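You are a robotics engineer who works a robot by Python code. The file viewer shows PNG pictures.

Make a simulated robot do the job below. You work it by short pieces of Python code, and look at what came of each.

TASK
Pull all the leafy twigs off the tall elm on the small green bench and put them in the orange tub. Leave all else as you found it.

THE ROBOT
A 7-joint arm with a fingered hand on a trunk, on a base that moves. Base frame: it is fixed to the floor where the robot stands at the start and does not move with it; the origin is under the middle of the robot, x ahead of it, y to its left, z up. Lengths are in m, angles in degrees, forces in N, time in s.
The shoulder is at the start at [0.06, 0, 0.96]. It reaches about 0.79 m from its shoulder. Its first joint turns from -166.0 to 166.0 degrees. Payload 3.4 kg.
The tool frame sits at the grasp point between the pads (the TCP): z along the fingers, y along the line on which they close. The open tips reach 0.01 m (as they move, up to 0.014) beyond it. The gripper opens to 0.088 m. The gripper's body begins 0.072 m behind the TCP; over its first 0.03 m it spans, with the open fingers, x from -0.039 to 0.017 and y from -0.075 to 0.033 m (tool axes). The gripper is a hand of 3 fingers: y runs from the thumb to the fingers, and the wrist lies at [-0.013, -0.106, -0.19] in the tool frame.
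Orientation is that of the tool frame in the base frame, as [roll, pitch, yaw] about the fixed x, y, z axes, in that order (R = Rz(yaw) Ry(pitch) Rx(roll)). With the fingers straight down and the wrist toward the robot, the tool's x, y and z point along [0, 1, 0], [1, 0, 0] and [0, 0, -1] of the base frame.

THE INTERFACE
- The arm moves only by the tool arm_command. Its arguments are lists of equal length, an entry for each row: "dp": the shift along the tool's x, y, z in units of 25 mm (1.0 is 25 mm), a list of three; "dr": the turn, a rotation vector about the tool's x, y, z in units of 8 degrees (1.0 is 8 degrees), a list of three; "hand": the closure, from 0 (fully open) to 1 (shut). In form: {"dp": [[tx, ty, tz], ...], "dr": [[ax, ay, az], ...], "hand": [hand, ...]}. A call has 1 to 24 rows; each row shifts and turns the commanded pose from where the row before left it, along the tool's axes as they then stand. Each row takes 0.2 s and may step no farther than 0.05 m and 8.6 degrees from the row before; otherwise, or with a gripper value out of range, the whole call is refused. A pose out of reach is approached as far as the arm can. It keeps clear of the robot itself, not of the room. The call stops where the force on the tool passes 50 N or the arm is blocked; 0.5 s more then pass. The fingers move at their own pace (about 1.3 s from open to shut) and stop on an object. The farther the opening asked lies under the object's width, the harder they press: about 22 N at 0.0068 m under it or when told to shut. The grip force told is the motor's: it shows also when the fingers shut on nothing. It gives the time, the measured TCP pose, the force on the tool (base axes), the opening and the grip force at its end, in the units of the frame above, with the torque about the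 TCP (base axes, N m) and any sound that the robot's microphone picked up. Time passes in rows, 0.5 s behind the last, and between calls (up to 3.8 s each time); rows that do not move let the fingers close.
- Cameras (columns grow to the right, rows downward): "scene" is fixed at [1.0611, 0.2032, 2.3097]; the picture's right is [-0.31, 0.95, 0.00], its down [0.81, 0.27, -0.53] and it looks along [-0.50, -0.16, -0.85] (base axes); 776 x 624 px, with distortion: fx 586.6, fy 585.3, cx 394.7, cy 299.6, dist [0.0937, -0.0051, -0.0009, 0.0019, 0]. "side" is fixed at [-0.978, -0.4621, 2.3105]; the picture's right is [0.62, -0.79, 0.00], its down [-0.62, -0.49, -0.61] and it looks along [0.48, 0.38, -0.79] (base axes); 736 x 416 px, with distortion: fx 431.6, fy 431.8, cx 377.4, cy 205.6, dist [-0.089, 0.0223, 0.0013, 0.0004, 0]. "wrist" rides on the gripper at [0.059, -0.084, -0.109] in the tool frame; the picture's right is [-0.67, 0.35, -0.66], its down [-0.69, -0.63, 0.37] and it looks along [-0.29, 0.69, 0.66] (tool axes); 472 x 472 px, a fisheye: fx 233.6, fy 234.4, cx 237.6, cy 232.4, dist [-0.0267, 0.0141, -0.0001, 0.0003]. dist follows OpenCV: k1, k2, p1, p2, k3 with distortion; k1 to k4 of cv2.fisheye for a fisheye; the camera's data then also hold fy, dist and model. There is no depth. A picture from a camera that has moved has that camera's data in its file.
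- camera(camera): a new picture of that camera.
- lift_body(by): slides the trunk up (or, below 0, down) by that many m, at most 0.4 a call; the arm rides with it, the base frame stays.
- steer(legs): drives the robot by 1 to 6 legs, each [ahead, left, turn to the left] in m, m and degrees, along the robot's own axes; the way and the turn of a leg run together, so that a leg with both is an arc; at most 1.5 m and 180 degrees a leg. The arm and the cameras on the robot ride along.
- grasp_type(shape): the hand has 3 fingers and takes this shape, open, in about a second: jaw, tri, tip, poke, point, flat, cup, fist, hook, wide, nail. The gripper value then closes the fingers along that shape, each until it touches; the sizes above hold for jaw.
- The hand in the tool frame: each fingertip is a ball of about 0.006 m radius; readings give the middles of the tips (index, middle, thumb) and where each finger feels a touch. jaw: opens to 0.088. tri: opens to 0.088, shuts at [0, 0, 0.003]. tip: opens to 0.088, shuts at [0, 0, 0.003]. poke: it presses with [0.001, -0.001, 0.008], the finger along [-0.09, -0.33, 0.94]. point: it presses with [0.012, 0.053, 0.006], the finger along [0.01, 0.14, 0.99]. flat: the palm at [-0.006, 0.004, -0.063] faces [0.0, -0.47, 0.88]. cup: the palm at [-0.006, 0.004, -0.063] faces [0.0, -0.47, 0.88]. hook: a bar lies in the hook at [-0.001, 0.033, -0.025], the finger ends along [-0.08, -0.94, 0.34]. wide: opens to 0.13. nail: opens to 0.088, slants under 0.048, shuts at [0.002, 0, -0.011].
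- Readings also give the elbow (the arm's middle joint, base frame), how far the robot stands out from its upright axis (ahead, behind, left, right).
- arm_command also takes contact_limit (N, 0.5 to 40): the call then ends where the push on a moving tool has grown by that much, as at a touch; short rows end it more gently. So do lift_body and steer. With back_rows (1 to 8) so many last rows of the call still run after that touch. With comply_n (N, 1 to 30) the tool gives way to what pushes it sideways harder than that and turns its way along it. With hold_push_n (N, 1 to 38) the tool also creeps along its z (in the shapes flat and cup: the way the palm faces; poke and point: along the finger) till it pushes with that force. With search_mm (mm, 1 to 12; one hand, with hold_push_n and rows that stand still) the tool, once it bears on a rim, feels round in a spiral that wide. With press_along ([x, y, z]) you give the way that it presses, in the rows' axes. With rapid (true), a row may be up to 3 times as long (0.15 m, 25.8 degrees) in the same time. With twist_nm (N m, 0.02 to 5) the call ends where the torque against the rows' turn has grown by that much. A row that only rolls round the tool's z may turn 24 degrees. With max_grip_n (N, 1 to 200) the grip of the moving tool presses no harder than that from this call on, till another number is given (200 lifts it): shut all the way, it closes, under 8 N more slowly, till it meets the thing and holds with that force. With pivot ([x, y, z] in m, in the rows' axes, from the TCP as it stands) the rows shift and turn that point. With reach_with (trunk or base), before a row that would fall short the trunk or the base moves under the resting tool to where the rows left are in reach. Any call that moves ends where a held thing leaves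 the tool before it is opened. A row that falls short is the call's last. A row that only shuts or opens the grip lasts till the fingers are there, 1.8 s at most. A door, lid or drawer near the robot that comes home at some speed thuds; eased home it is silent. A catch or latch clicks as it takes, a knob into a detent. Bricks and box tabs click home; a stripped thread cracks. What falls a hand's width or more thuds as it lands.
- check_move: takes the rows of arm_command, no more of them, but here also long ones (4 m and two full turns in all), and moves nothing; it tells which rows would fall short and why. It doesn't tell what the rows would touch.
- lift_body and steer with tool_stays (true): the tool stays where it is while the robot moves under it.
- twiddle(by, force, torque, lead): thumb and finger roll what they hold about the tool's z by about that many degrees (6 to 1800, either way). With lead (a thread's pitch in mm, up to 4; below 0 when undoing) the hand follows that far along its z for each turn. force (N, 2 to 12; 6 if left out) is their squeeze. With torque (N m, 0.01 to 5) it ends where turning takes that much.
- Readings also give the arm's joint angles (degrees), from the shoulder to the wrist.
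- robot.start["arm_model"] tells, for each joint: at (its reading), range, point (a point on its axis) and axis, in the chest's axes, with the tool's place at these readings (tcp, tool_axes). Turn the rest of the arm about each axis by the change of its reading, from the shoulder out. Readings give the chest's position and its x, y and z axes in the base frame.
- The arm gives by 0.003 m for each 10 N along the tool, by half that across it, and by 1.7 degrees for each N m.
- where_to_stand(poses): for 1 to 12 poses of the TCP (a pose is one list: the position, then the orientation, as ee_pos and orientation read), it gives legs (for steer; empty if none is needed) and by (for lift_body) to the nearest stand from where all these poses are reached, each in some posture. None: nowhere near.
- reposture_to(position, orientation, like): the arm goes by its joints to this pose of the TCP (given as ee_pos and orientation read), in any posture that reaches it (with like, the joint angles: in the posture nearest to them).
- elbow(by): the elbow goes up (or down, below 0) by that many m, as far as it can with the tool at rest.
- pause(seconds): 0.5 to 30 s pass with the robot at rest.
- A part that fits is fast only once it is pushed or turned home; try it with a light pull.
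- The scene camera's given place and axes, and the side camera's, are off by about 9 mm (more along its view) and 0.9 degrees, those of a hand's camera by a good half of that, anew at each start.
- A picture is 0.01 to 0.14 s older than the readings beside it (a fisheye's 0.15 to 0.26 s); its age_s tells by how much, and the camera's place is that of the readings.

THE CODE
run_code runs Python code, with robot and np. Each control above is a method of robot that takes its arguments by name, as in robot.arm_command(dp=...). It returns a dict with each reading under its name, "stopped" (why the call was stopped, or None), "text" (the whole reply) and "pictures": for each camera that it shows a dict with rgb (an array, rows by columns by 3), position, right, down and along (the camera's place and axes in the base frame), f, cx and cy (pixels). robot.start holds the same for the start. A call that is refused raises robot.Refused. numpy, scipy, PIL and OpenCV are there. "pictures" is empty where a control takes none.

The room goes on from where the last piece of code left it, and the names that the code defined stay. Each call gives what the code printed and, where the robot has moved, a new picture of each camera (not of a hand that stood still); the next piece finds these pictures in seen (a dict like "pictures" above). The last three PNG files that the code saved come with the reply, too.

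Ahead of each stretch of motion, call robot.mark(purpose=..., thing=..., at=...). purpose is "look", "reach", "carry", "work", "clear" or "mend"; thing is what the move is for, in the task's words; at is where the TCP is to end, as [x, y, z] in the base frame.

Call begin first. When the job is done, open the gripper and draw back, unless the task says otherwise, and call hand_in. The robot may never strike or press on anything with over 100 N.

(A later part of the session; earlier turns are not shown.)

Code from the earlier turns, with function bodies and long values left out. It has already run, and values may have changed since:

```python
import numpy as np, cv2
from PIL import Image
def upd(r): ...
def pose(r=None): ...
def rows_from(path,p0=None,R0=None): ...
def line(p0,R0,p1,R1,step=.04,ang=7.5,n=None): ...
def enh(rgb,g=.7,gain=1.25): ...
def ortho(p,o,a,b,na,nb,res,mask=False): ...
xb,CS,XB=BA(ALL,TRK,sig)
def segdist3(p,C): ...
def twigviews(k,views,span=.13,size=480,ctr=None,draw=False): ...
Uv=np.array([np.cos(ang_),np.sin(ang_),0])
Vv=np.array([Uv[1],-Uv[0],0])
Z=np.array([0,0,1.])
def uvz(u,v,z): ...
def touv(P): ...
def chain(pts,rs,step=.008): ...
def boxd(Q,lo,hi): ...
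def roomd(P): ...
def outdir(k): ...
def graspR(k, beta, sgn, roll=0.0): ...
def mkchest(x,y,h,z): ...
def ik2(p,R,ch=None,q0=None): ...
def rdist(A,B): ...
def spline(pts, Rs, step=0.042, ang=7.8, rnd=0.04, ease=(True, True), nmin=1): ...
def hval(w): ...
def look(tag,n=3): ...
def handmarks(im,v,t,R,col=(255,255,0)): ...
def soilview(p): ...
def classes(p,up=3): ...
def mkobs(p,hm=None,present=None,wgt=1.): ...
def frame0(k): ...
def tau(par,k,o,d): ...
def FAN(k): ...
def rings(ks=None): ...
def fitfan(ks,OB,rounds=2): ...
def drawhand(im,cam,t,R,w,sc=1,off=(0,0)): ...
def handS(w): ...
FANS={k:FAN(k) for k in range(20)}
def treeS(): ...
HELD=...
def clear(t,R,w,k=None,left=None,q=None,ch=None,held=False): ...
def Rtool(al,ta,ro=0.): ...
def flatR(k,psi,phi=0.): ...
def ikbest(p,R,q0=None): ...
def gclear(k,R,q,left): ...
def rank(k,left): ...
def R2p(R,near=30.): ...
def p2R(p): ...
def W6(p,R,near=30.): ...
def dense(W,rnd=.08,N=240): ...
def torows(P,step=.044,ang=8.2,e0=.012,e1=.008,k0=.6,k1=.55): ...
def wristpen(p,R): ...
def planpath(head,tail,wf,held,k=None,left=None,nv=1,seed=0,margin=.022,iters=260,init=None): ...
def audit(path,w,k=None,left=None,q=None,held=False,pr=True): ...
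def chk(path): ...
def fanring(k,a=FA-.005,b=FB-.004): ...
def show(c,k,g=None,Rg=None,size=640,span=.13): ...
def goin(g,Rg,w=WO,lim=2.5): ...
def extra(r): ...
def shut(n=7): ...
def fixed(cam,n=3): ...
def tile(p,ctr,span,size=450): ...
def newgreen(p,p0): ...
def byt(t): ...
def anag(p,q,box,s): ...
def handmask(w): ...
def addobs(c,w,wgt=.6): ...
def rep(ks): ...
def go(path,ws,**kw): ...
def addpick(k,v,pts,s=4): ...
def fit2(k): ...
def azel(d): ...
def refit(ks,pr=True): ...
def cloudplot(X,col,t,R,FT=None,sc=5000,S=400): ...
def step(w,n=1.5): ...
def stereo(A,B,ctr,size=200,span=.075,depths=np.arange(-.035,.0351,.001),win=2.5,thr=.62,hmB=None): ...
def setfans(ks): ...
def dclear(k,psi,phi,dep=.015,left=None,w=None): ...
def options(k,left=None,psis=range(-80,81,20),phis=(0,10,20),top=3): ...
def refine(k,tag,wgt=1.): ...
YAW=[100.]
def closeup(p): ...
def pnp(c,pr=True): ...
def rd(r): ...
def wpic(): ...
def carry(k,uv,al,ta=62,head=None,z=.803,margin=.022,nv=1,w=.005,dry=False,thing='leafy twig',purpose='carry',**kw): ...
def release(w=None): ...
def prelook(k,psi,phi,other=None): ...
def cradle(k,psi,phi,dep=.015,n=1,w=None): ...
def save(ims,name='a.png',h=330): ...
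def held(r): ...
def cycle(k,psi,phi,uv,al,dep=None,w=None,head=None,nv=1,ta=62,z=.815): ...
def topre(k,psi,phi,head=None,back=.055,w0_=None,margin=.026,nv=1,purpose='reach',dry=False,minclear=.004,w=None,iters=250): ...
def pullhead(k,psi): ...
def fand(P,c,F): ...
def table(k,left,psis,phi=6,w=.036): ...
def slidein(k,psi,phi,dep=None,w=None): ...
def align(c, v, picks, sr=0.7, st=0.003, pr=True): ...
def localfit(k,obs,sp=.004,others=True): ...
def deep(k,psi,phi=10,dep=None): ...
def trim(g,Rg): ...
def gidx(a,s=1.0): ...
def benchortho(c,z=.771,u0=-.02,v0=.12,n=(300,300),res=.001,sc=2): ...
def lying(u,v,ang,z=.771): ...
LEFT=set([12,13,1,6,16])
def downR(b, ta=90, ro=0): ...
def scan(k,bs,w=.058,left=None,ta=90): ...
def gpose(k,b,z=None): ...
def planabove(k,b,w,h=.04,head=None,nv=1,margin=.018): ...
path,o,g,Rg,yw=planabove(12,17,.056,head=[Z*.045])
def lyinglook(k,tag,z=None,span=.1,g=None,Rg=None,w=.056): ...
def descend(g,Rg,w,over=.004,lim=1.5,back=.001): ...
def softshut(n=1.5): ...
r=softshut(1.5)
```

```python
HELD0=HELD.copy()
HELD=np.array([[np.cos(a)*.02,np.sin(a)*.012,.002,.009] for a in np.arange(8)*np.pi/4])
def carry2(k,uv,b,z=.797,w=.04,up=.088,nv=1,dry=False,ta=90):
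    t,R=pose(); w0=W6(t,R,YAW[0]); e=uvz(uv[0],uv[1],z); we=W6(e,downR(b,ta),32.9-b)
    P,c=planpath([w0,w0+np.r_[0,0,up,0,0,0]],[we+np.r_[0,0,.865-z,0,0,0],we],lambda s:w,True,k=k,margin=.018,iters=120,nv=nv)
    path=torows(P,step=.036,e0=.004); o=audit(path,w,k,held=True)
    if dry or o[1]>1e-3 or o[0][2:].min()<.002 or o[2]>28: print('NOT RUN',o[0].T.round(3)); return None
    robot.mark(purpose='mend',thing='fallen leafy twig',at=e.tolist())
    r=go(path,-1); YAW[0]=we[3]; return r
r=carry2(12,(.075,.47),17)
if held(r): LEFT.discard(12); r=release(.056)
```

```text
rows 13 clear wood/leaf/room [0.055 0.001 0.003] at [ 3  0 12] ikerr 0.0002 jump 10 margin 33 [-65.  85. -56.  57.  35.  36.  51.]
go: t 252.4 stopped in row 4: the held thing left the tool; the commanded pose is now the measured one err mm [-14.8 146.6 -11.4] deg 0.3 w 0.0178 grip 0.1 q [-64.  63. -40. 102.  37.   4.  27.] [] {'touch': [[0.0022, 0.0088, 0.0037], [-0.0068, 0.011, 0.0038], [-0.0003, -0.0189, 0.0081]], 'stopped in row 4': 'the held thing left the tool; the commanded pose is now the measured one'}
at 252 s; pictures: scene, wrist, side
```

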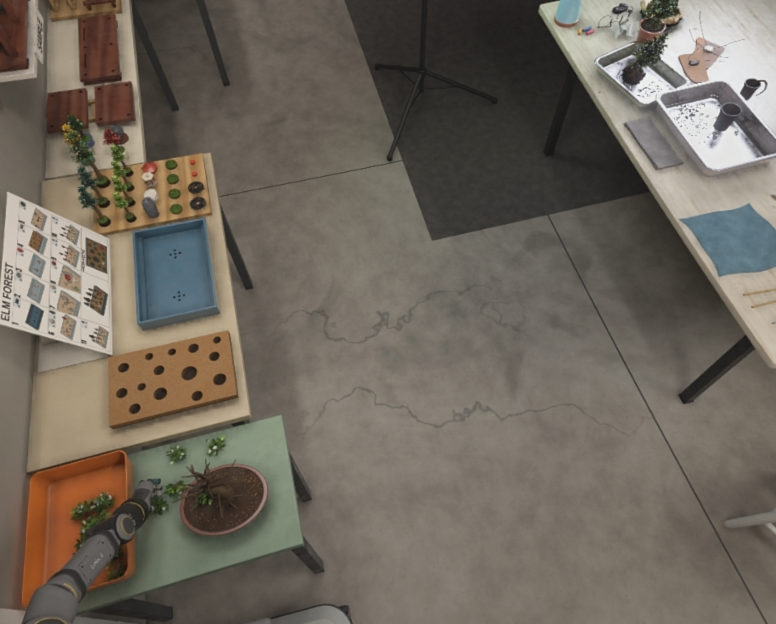

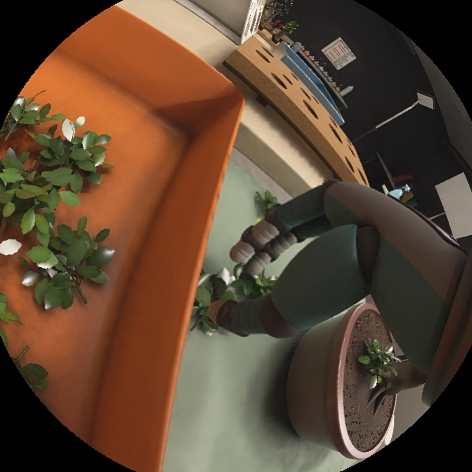

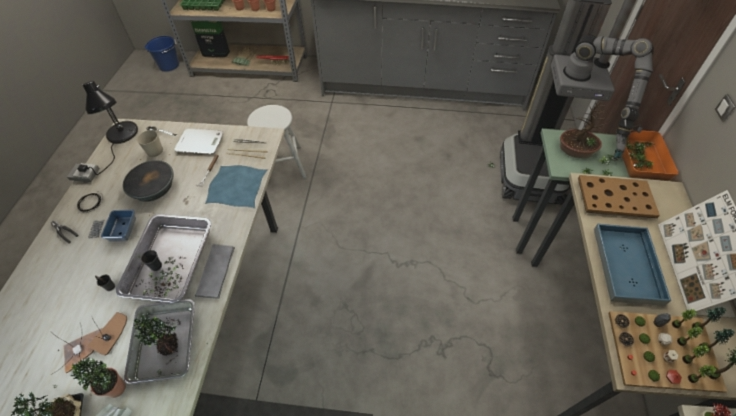

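```python
r=upd(robot.pause(seconds=.5)); rd(r); print(touv(pose()[0]).round(4))
c=look('slip12',3); sc=fixed('scene',3); sd=fixed('side',3)
P=uvz(.142,.336,.775)
Image.fromarray(np.hstack([tile(c,P,.12,600),tile(sc,P,.2,600),tile(sd,P,.25,600)])).save('a.png')
```

```text
t 252.9 w 0.0124 grip 1.2 F [0.17, -0.39, 2.6] [12.0, 15.0, -17.0] {'touch': [[3.6, 9.1, 4.4], [-6.7, 11.0, 4.1], [-0.7, -15.7, 8.6]]} None
[0.1426 0.3388 0.7856]
at 253 s; pictures: scene, wrist, side, a.png
```

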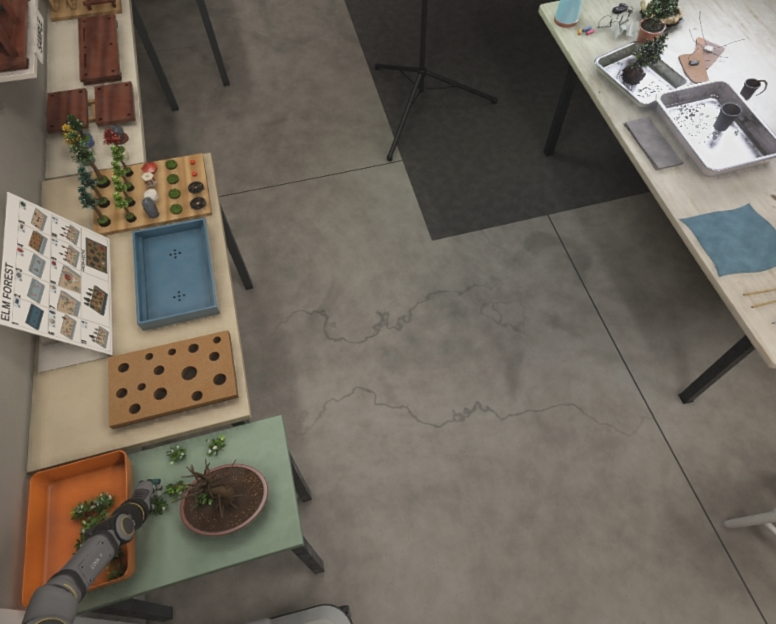

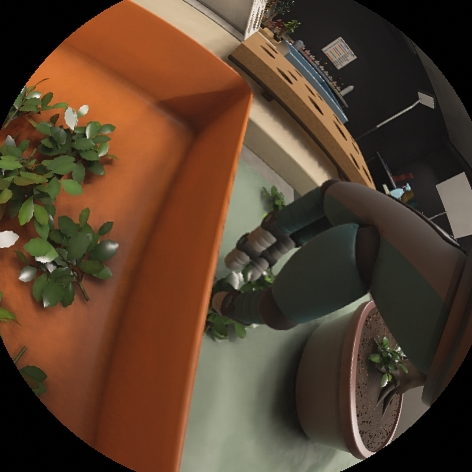

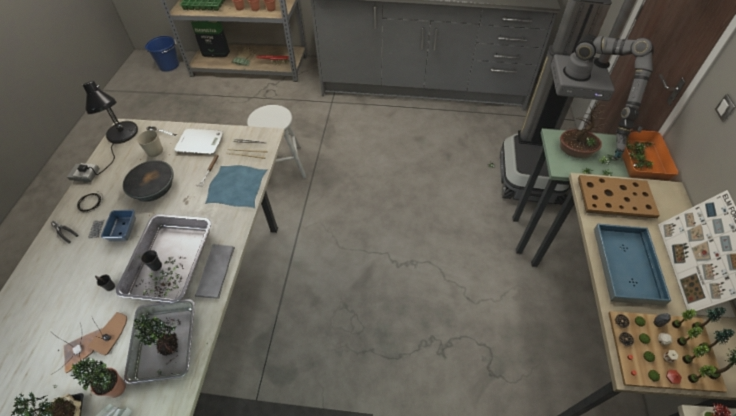

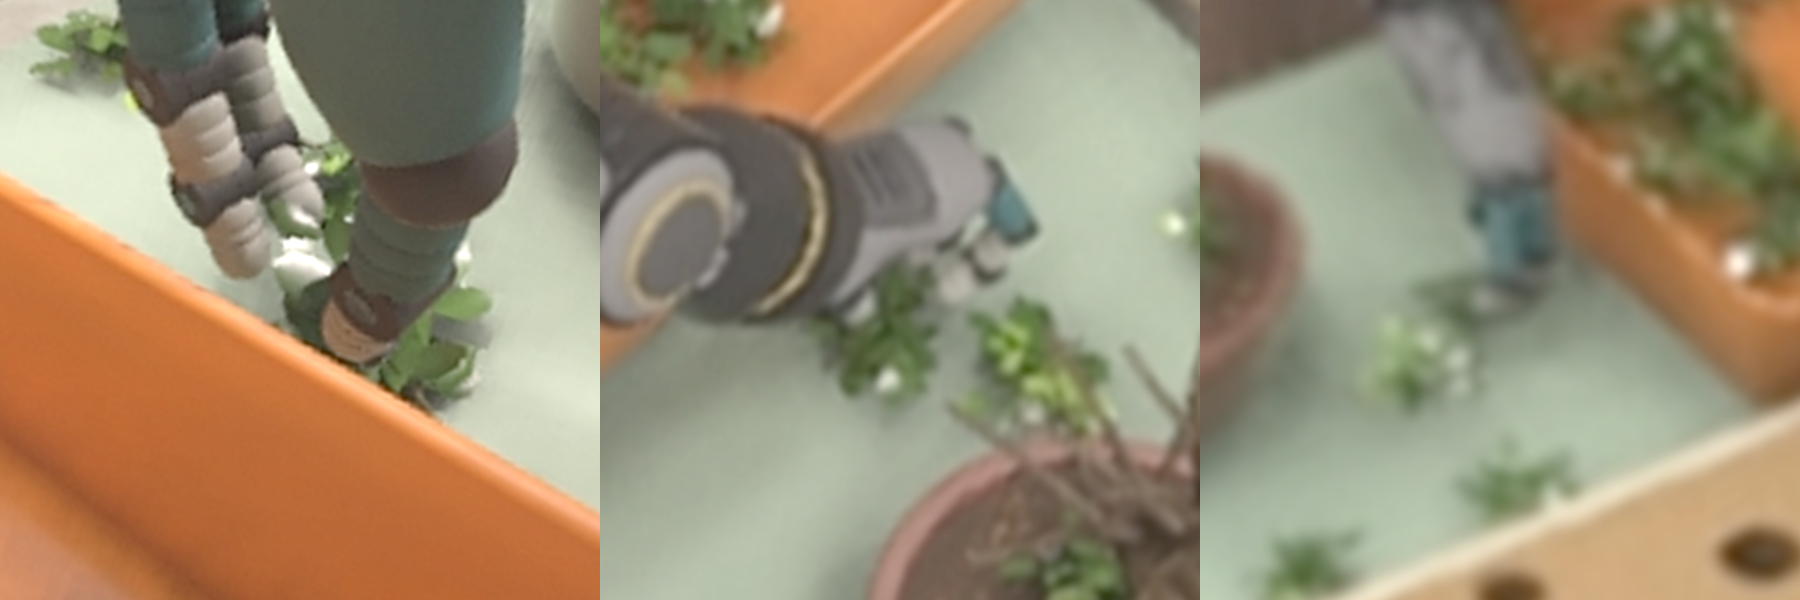

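```python
t,R=pose(); Rg=downR(17); e=t+Z*.012-Rg[:,1]*.007
robot.mark(purpose='mend',thing='fallen leafy twig',at=e.tolist())
r=go([(t+Z*.006,Rg),(t+Z*.012-Rg[:,1]*.003,Rg),(e,Rg)],[.03,.06,.06],max_grip_n=20)
FANS[12]=lying(.149,.339,5); g,Rg=gpose(12,17)
im=lyinglook(12,'ab12b',z=.768,g=g,Rg=Rg,w=.06)
sc=fixed('scene',4); C=FANS[12][0].copy(); C[2]=.768
im2=enh(ortho(sc,C-Uv*.05-Vv*.05,Uv,Vv,500,500,.0002),.65,1.3).copy(); cv2.drawMarker(im2,(250,250),(255,0,0),cv2.MARKER_CROSS,15)
Image.fromarray(np.hstack([im,im2])).save('a.png'); print(touv(pose()[0]).round(4),r['fingertips'])
```

```text
go: t 254.1 None err mm [-1.  -0.8 -0.5] deg 0.3 w 0.0547 grip 0.0 q [-66.  61. -41. 104.  37.   4.  27.] [] {}
[0.1479 0.3409 0.7971] [[0.004, 0.0349, 0.0023], [-0.01, 0.0353, 0.0035], [0.0, -0.034, 0.0018]]
at 254 s; pictures: scene, wrist, side, a.png
```

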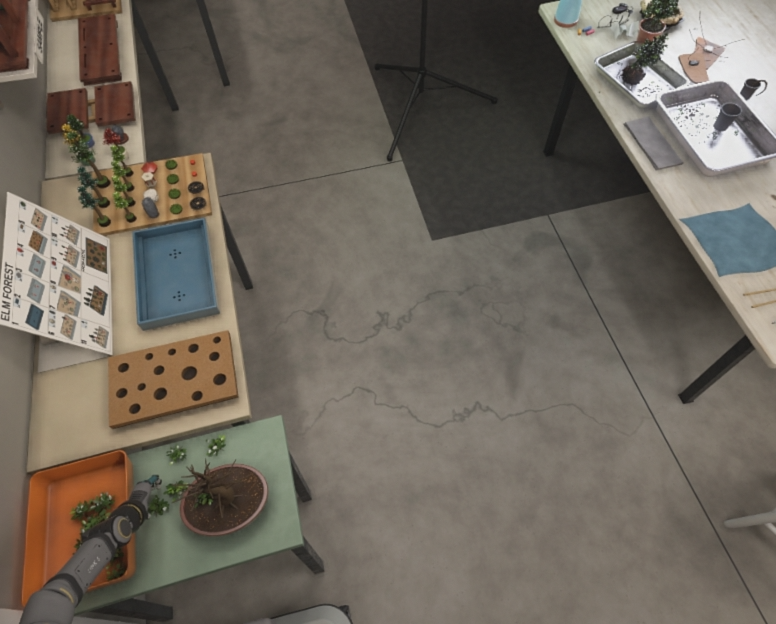

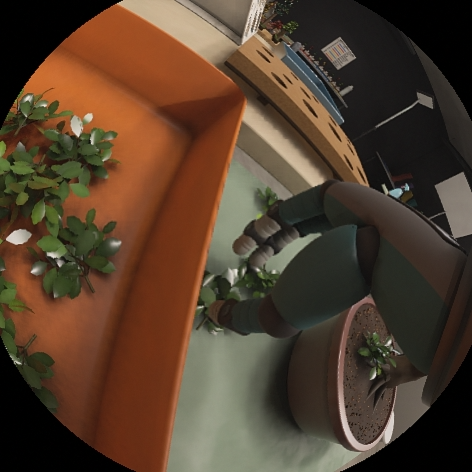

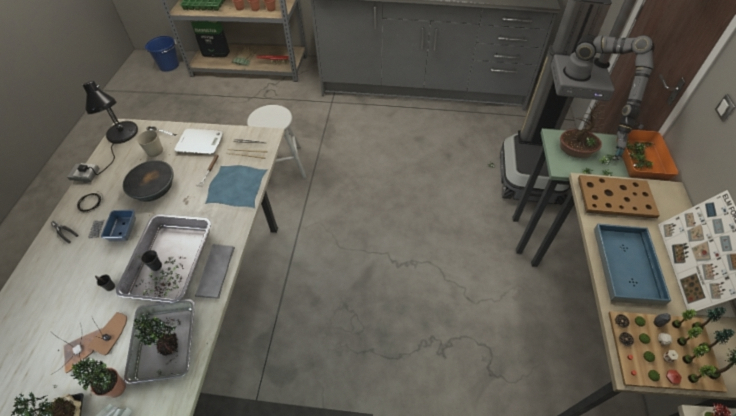

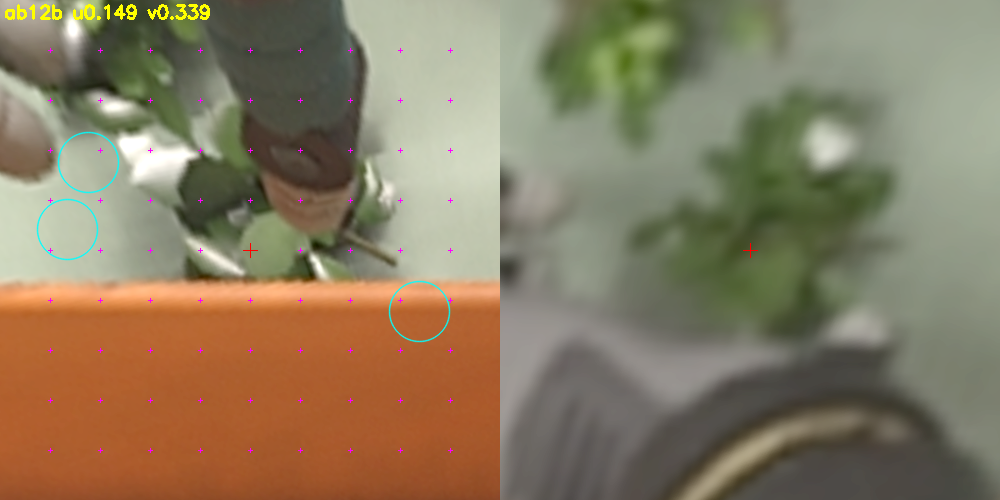

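```python
FANS[12]=lying(.153,.335,5); g,Rg=gpose(12,20)
def descend(g,Rg,w,over=.007,lim=1.5):
    t,R=pose(); h=t[2]-g[2]; path=[]
    for s in [x for x in (.024,.014,.008,.004,.001) if x<h-.004]+[-.002,-.0045,-over]: path.append((g+Z*s,Rg))
    dp,dr=rows_from(path)
    r=upd(robot.arm_command(dp=dp,dr=dr,hand=[hval(w)]*len(dp),contact_limit=lim))
    print('descend t',r['t'],str(r['stopped'])[:30],'uvz',touv(pose()[0]).round(4),'F',r['wrist_force'],'touch',r.get('touch'),r['fingertips']); return r
robot.mark(purpose='mend',thing='fallen leafy twig',at=g.tolist())
r=descend(g,Rg,.06)
```

```text
descend t 256.3 stopped in row 7: the force on uvz [0.1539 0.3342 0.7702] F [0.5, 0.4, -1.2] touch None [[0.0053, 0.0362, 0.0042], [-0.0094, 0.0359, 0.004], [-0.0002, -0.0363, 0.0015]]
at 256 s; pictures: scene, wrist, side
```

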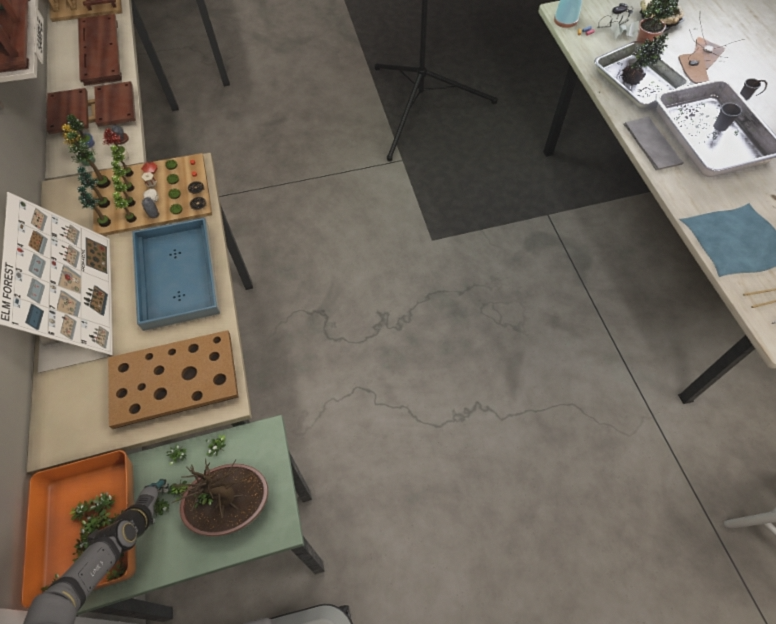

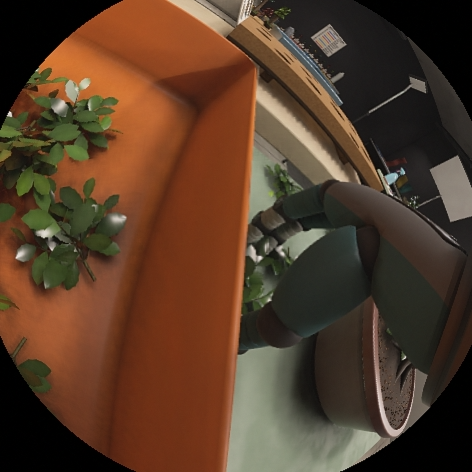

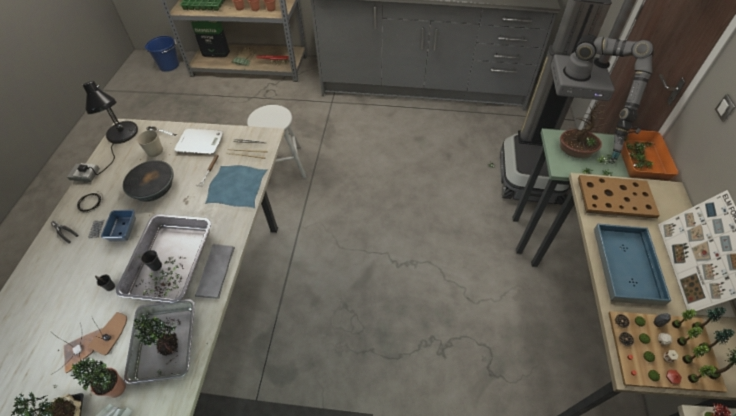

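```python
def pressshut(w,push=3,n=4,pre=3):
    r=upd(robot.arm_command(dp=[[0,0,0]]*(pre+1),dr=[[0,0,0]]*(pre+1),hand=[hval(w)]*pre+[1.],hold_push_n=push,max_grip_n=n)); rd(r)
    print(touv(pose()[0]).round(4),(np.array(r['fingertips'])*1000).round(1).tolist()); return r
r=pressshut(.06); Image.fromarray(closeup(wpic())).save('a.png')
```

```text
t 257.9 w 0.0408 grip 1.7 F [-0.26, 0.29, 2.17] [25.0, 26.0, -26.0] {'touch': [[5.8, 23.8, 7.1], [-7.1, 21.8, 4.0], [0.8, -24.1, 6.4]]} None
[0.1531 0.3355 0.7704] [[4.8, 25.3, 3.0], [-9.0, 26.4, 3.4], [0.4, -26.1, 2.2]]
at 258 s; pictures: scene, wrist, side, a.png
```

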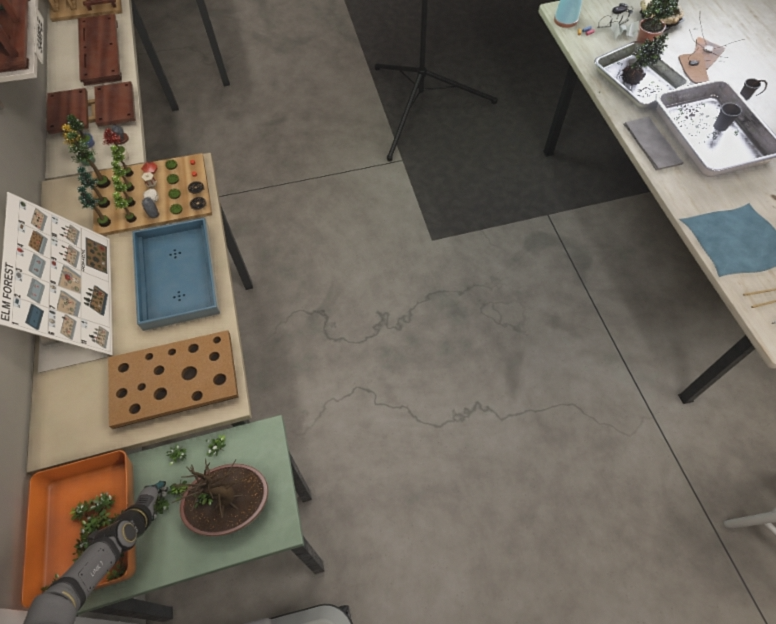

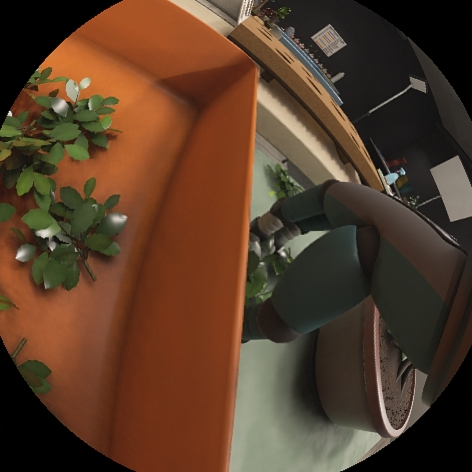

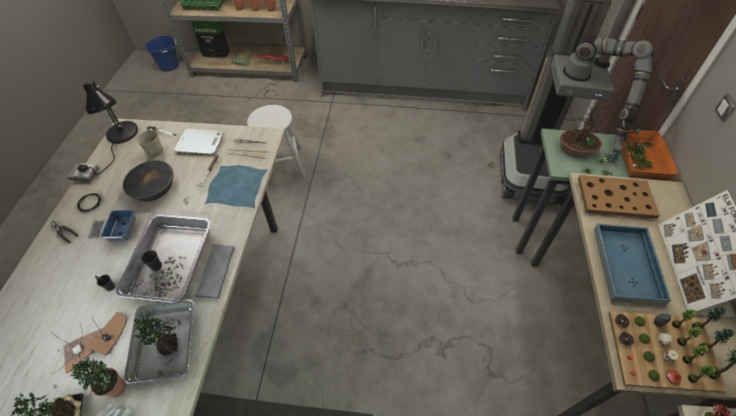

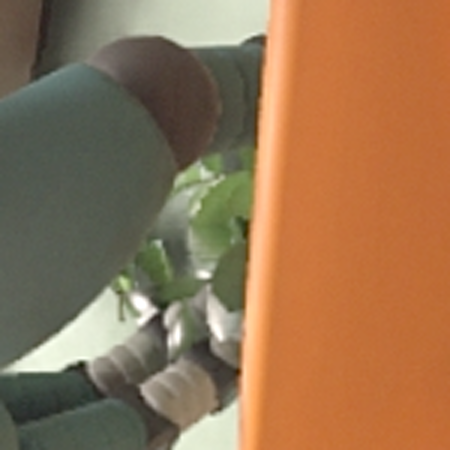

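```python
t,R=pose(); robot.mark(purpose='mend',thing='fallen leafy twig',at=uvz(.09,.47,.8).tolist())
r=go([(t+Z*s,Rg) for s in (.002,.005,.009)],-1); rd(r); print((np.array(r['fingertips'])*1000).round(1).tolist(),touv(pose()[0]).round(4))
Image.fromarray(closeup(wpic())).save('a.png')
```

```text
go: t 259.1 None err mm [-0.1  0.  -1.6] deg 0.5 w 0.0328 grip 3.8 q [-67.  65. -42. 102.  39.   6.  30.] [] {'touch': [[0.0049, 0.0161, 0.0038], None, [0.0014, -0.0175, 0.0057]]}
t 259.1 w 0.0328 grip 3.8 F None [21.0, 23.0, -21.0] {'touch': [[4.9, 16.1, 3.8], None, [1.4, -17.5, 5.7]]} None
[[5.6, 21.4, 3.4], [-8.7, 23.1, 2.6], [0.6, -20.8, 2.4]] [0.153  0.3354 0.7778]
at 259 s; pictures: scene, wrist, side, a.png
```

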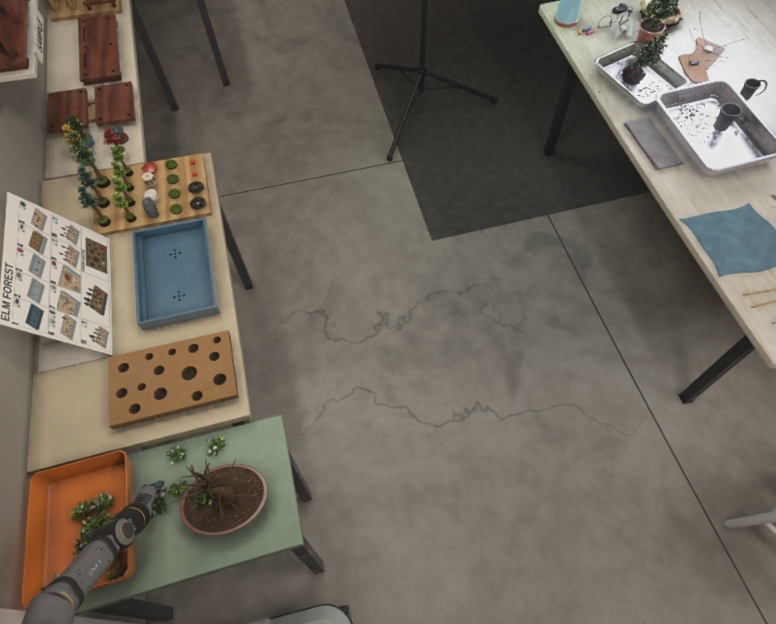

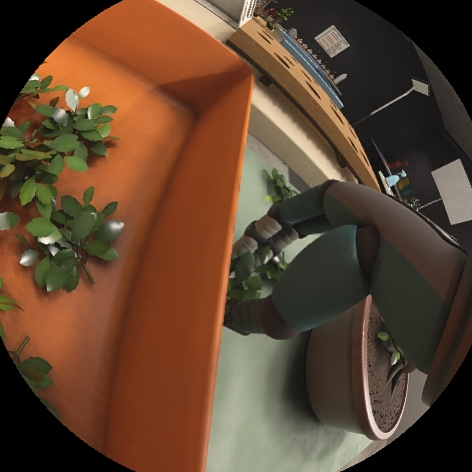

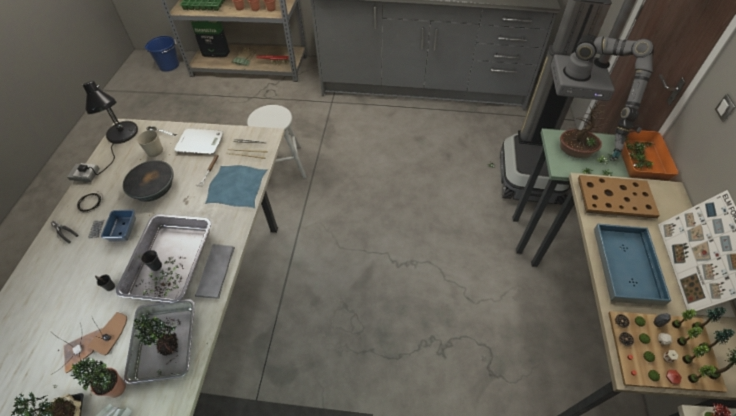

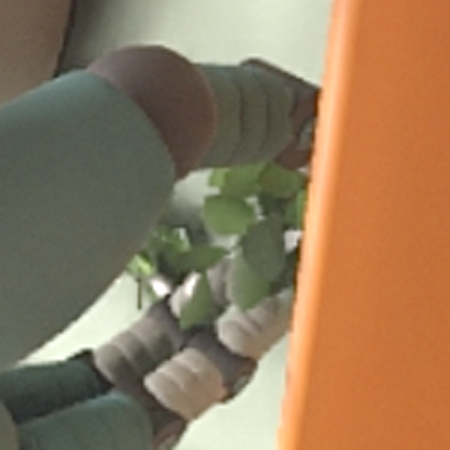

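```python
r=upd(robot.pause(seconds=.5)); rd(r); print((np.array(r['fingertips'])*1000).round(1).tolist(),touv(pose()[0]).round(4),r['torque'])
c=look('hold12',3); sd=fixed('side',3); sc=fixed('scene',3); P=pose()[0]
Image.fromarray(np.hstack([tile(c,P,.09,600),tile(sc,P,.16,600),tile(sd,P,.2,600)])).save('a.png')
```

```text
t 259.6 w 0.03 grip 4.2 F [-0.47, -0.52, 0.76] [21.0, 22.0, -21.0] {'touch': [[5.2, 16.0, 4.5], [-6.9, 18.1, 5.2], [1.0, -16.9, 6.1]]} None
[[4.7, 20.9, 3.2], [-8.7, 21.5, 2.8], [0.6, -20.8, 2.4]] [0.153  0.3354 0.778 ] [0.02, -0.01, -0.05]
at 260 s; pictures: scene, wrist, side, a.png
```

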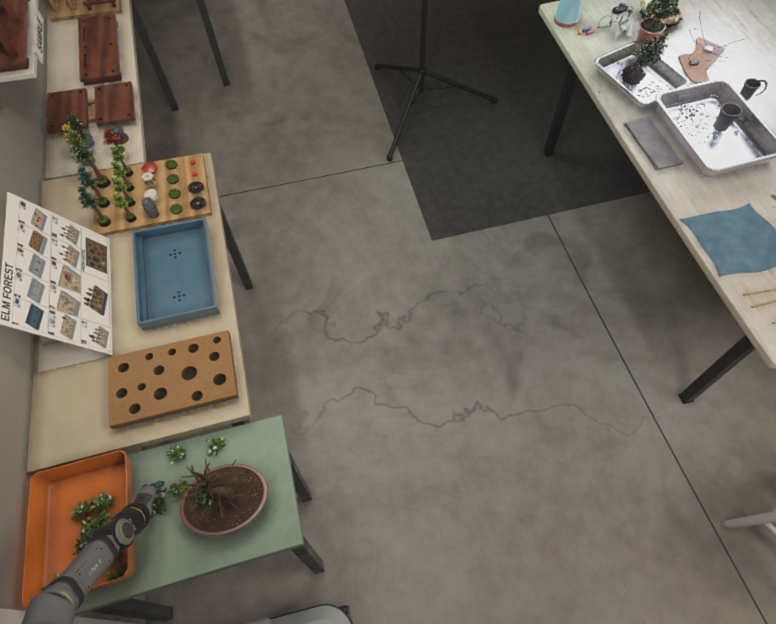

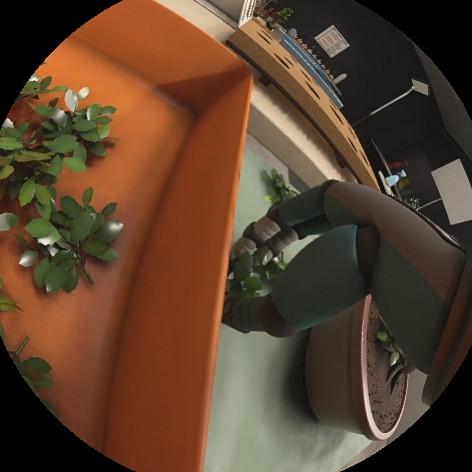

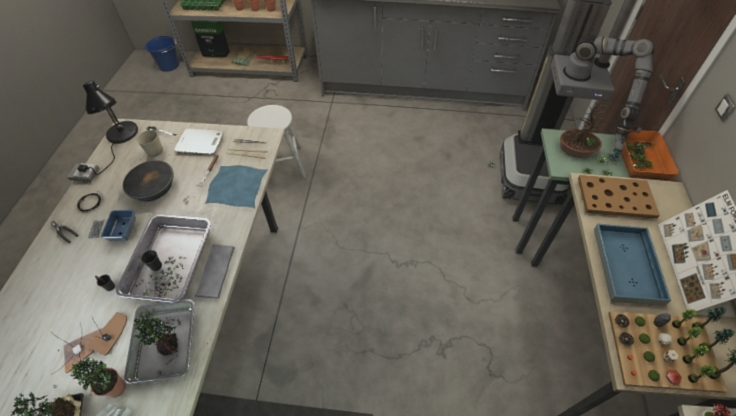

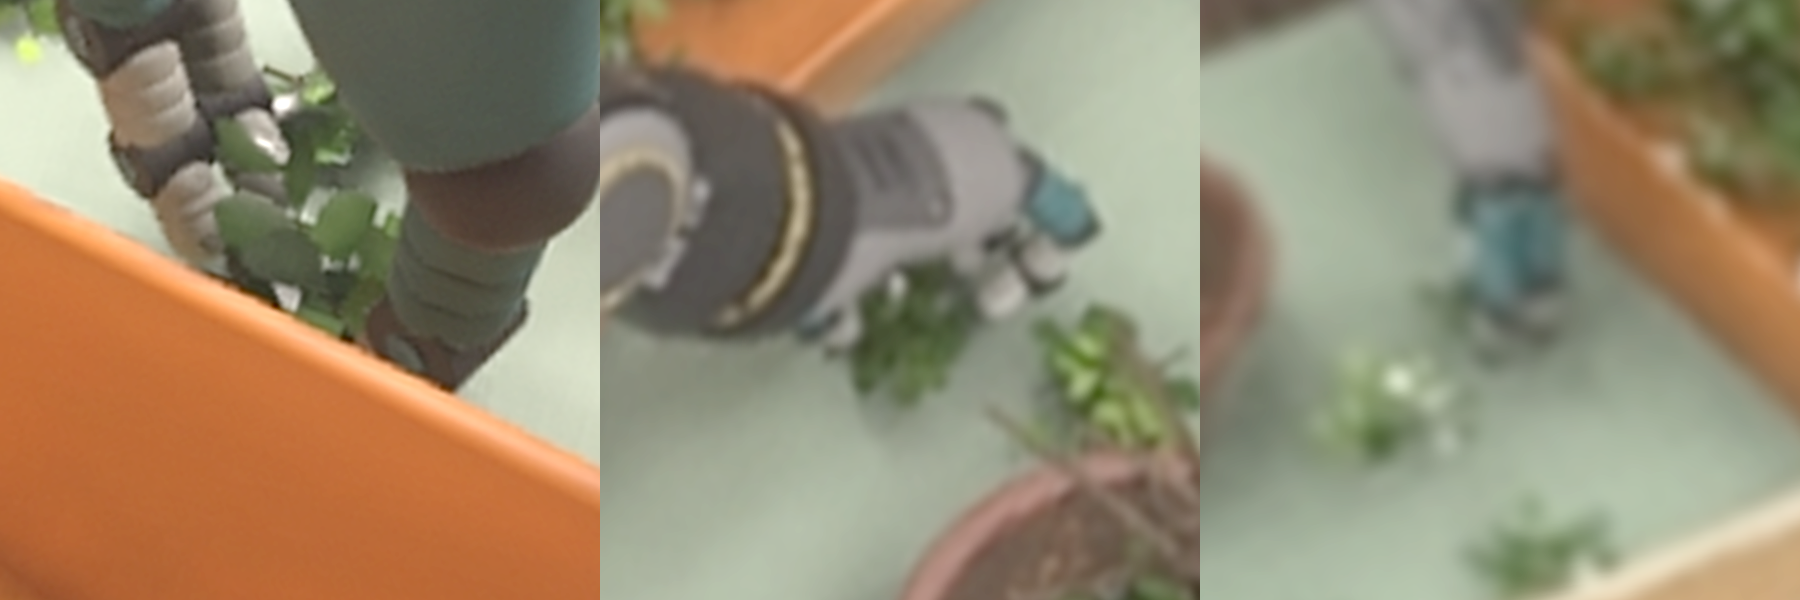

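```python
t,R=pose(); e=t-Z*.0065-Rg[:,0]*.004
robot.mark(purpose='mend',thing='fallen leafy twig',at=e.tolist())
dp,dr=rows_from([(t,Rg),(t-Rg[:,0]*.002-Z*.002,Rg),(e,Rg)])
r=upd(robot.arm_command(dp=dp+[[0,0,0]]*6,dr=dr+[[0,0,0]]*6,hand=[hval(.044)]*5+[1.]*4,hold_push_n=3,max_grip_n=5)); rd(r)
print(touv(pose()[0]).round(4),(np.array(r['fingertips'])*1000).round(1).tolist()); Image.fromarray(closeup(wpic())).save('a.png')
```

```text
t 262.4 w 0.0341 grip 5.3 F [0.11, 0.07, 1.74] [24.0, 23.0, -24.0] {'touch': [[4.8, 18.7, 3.5], [-6.9, 19.3, 3.8], [0.6, -19.8, 6.0]]} None
[0.1534 0.3319 0.7714] [[4.3, 23.6, 4.3], [-10.4, 22.7, 2.5], [0.0, -23.9, 2.0]]
at 262 s; pictures: scene, wrist, side, a.png
```

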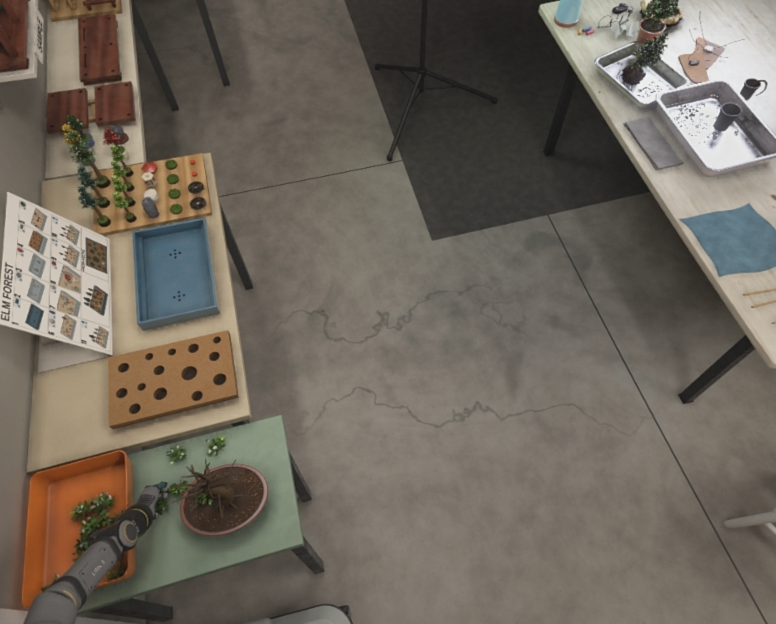

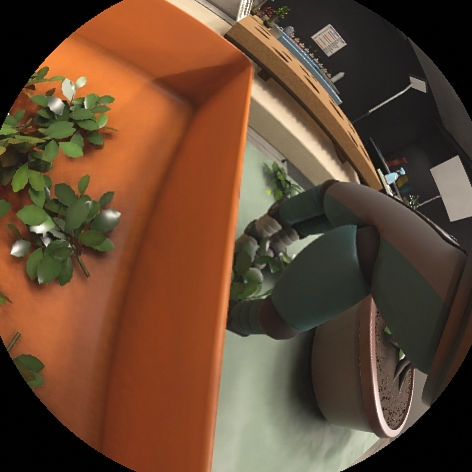

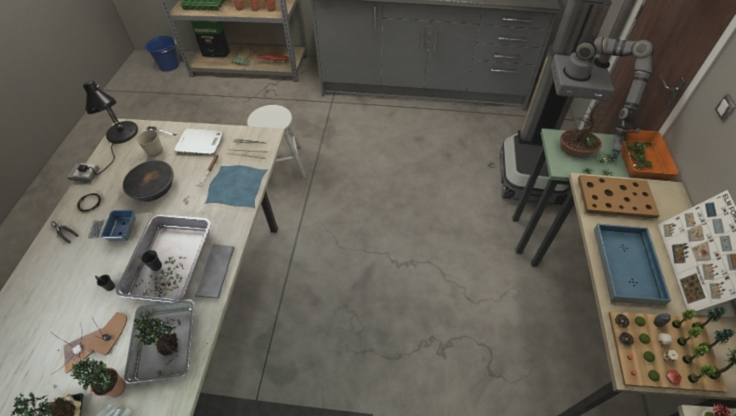

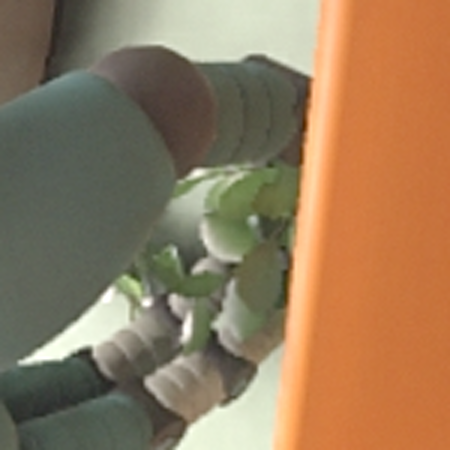

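```python
t,R=pose(); robot.mark(purpose='mend',thing='fallen leafy twig',at=uvz(.09,.47,.8).tolist())
r=go([(t+Z*s,Rg) for s in (.005,.013,.024)],-1,max_grip_n=3); rd(r); print((np.array(r['fingertips'])*1000).round(1).tolist(),touv(pose()[0]).round(4))
Image.fromarray(closeup(wpic())).save('a.png')
```

```text
go: t 263.7 stopped in row 3: the held thing left the tool; the commanded pose is now the measured one err mm [ 0.2 -0.8 -1.6] deg 0.4 w 0.018 grip 0.2 q [-67.  62. -43. 105.  38.   5.  29.] [] {'stopped in row 3': 'the held thing left the tool; the commanded pose is now the measured one'}
t 263.7 w 0.018 grip 0.2 F None [14.0, 16.0, -17.0] {'stopped in row 3': 'the held thing left the tool; the commanded pose is now the measured one'} stopped in row 3: the held thing left the tool; the commanded pose is now the measured one
[[4.8, 14.2, 3.7], [-8.6, 16.1, 3.6], [-0.5, -17.1, 2.8]] [0.1532 0.3327 0.7938]
at 264 s; pictures: scene, wrist, side, a.png
```

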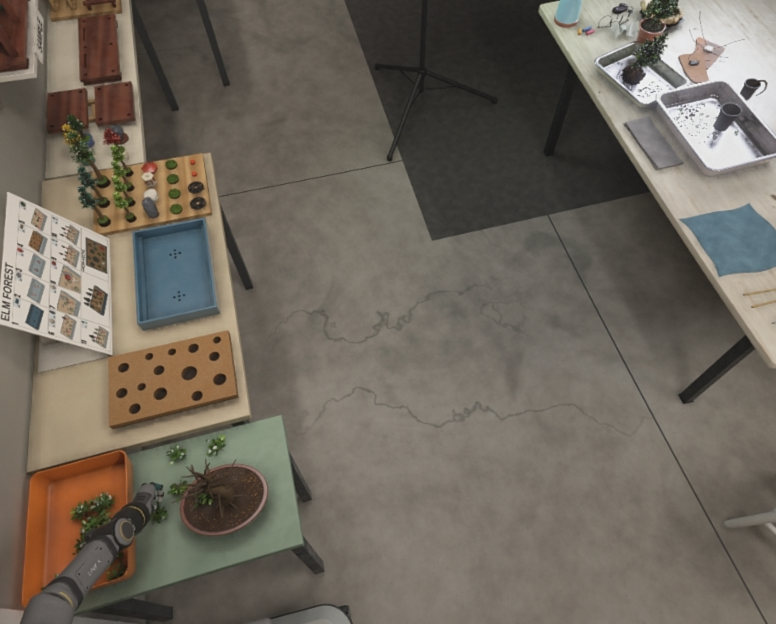

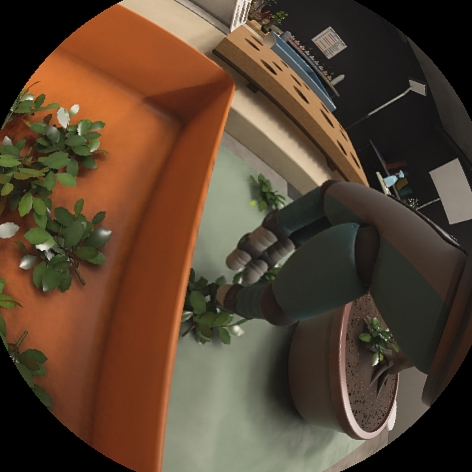

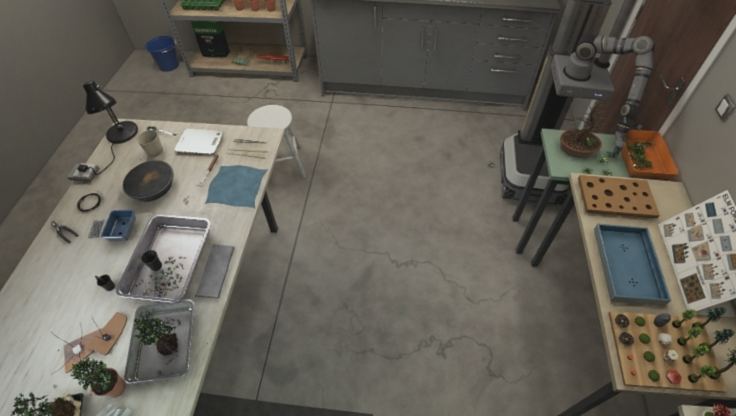

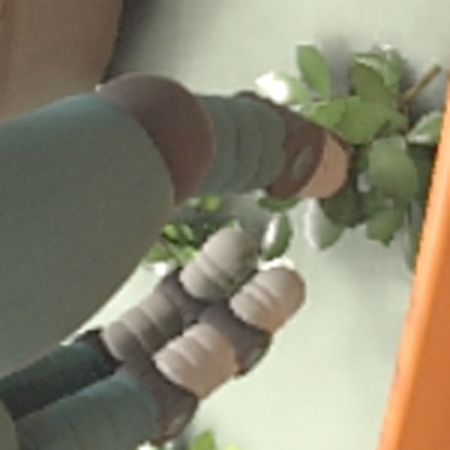

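```python
robot.mark(purpose='mend',thing='fallen leafy twig',at=uvz(.168,.338,.772).tolist())
r=upd(robot.grasp_type(shape='nail')); print(r['text'])
FANS[12]=lying(.168,.338,5); g,Rg=gpose(12,20)
im=lyinglook(12,'ab12c',z=.767,g=g,Rg=Rg,w=.05)
def sceneortho(C,span=.1):
    sc=fixed('scene',4); im2=enh(ortho(sc,C-Uv*span/2-Vv*span/2,Uv,Vv,500,500,span/500),.65,1.3).copy(); cv2.drawMarker(im2,(250,250),(255,0,0),cv2.MARKER_CROSS,15); return im2
Image.fromarray(np.hstack([im,sceneortho(uvz(.168,.338,.767))])).save('a.png')
```

```text
t: 265.0
ee_pos: [0.934, -0.4715, 0.7936]
orientation: [179.9, -0.2, -76.9]
wrist_force: [-0.1, 1.0, 0.1]
torque: [-0.01, 0.0, -0.01]
grip_width: 0.0795
grasp_force: 0.1
shape: nail
fingertips: [[0.0008, 0.0451, 0.0033], [-0.0091, -0.0042, -0.0375], [0.0, -0.0457, 0.0027]]
joint angles: [-67.4, 61.8, -42.6, 105.0, 38.0, 5.0, 29.4]
elbow: [1.2333, -0.3395, 1.2048]
trunk travel left (down, up): [-0.578, 0.012]
robot x, y, heading: [1.2748, -0.0679, -149.9]
stands out: [0.55, 0.263, 0.285, 0.271]
chest position: [1.2736, -0.0675, 1.1051]
chest axes: [[-0.8632, -0.5049, 0.0003], [0.5049, -0.8632, -0.0011], [0.0008, -0.0008, 1.0]]
at 268 s; pictures: scene, wrist, side, a.png
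```

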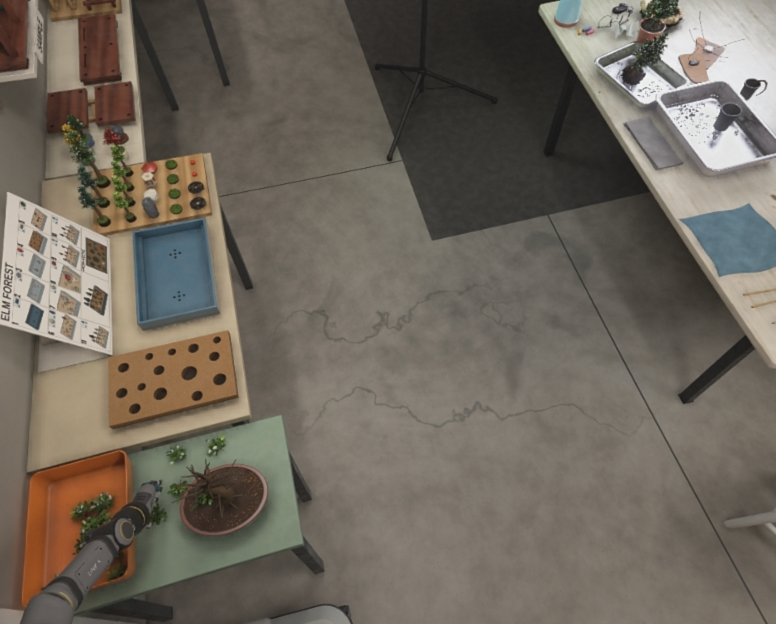

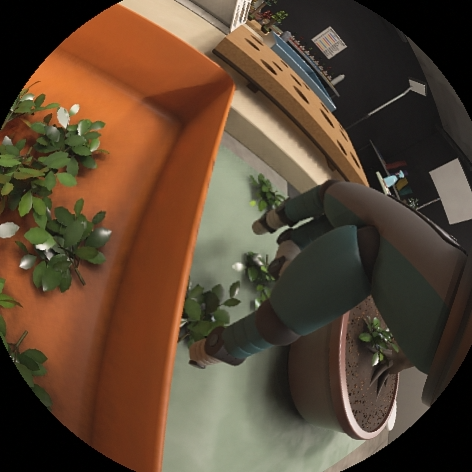

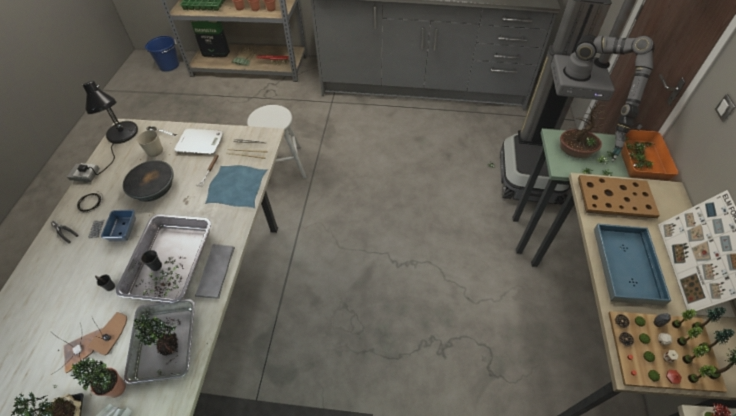

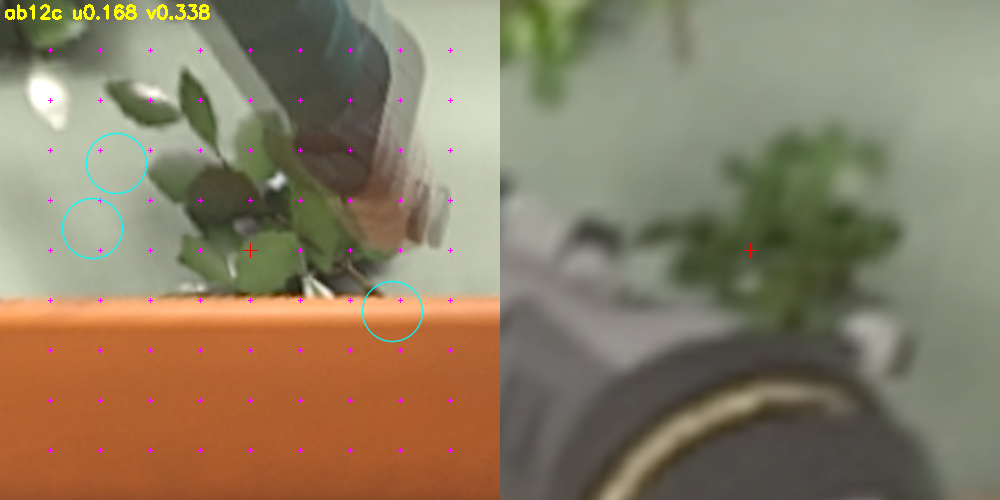

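```python
FANS[12]=lying(.175,.3355,28); Rg=downR(0); g=uvz(.175,.3355,.7722); t,R=pose()
path=line(t,R,g+Z*.018,Rg,n=3); o=audit(path,.055,12)
robot.mark(purpose='mend',thing='fallen leafy twig',at=g.tolist())
r=go(path,.052,max_grip_n=20); YAW[0]=32.9; print((np.array(r['fingertips'])*1000).round(1).tolist(),touv(pose()[0]).round(4))
im=lyinglook(12,'ab12d',z=.767,g=g,Rg=Rg,w=.052); c=CS[-1]
Image.fromarray(np.hstack([im,tile(c,pose()[0],.1,500),sceneortho(uvz(.175,.3355,.767))])).save('a.png')
```

```text
rows 3 clear wood/leaf/room [0.04  0.009 0.019] at [2 0 2] ikerr 0.0001 jump 8 margin 33 [-48.  49. -22. 114.  20. -13.  15.]
go: t 269.6 None err mm [-0.4 -0.5 -0.5] deg 0.2 w 0.0544 grip 7.7 q [-48.  49. -22. 114.  19. -13.  16.] [] {}
[[0.4, 27.4, -6.8], [-7.3, -2.8, -41.1], [-0.1, -28.6, -7.1]] [0.1744 0.3357 0.7897]
at 270 s; pictures: scene, wrist, side, a.png
```

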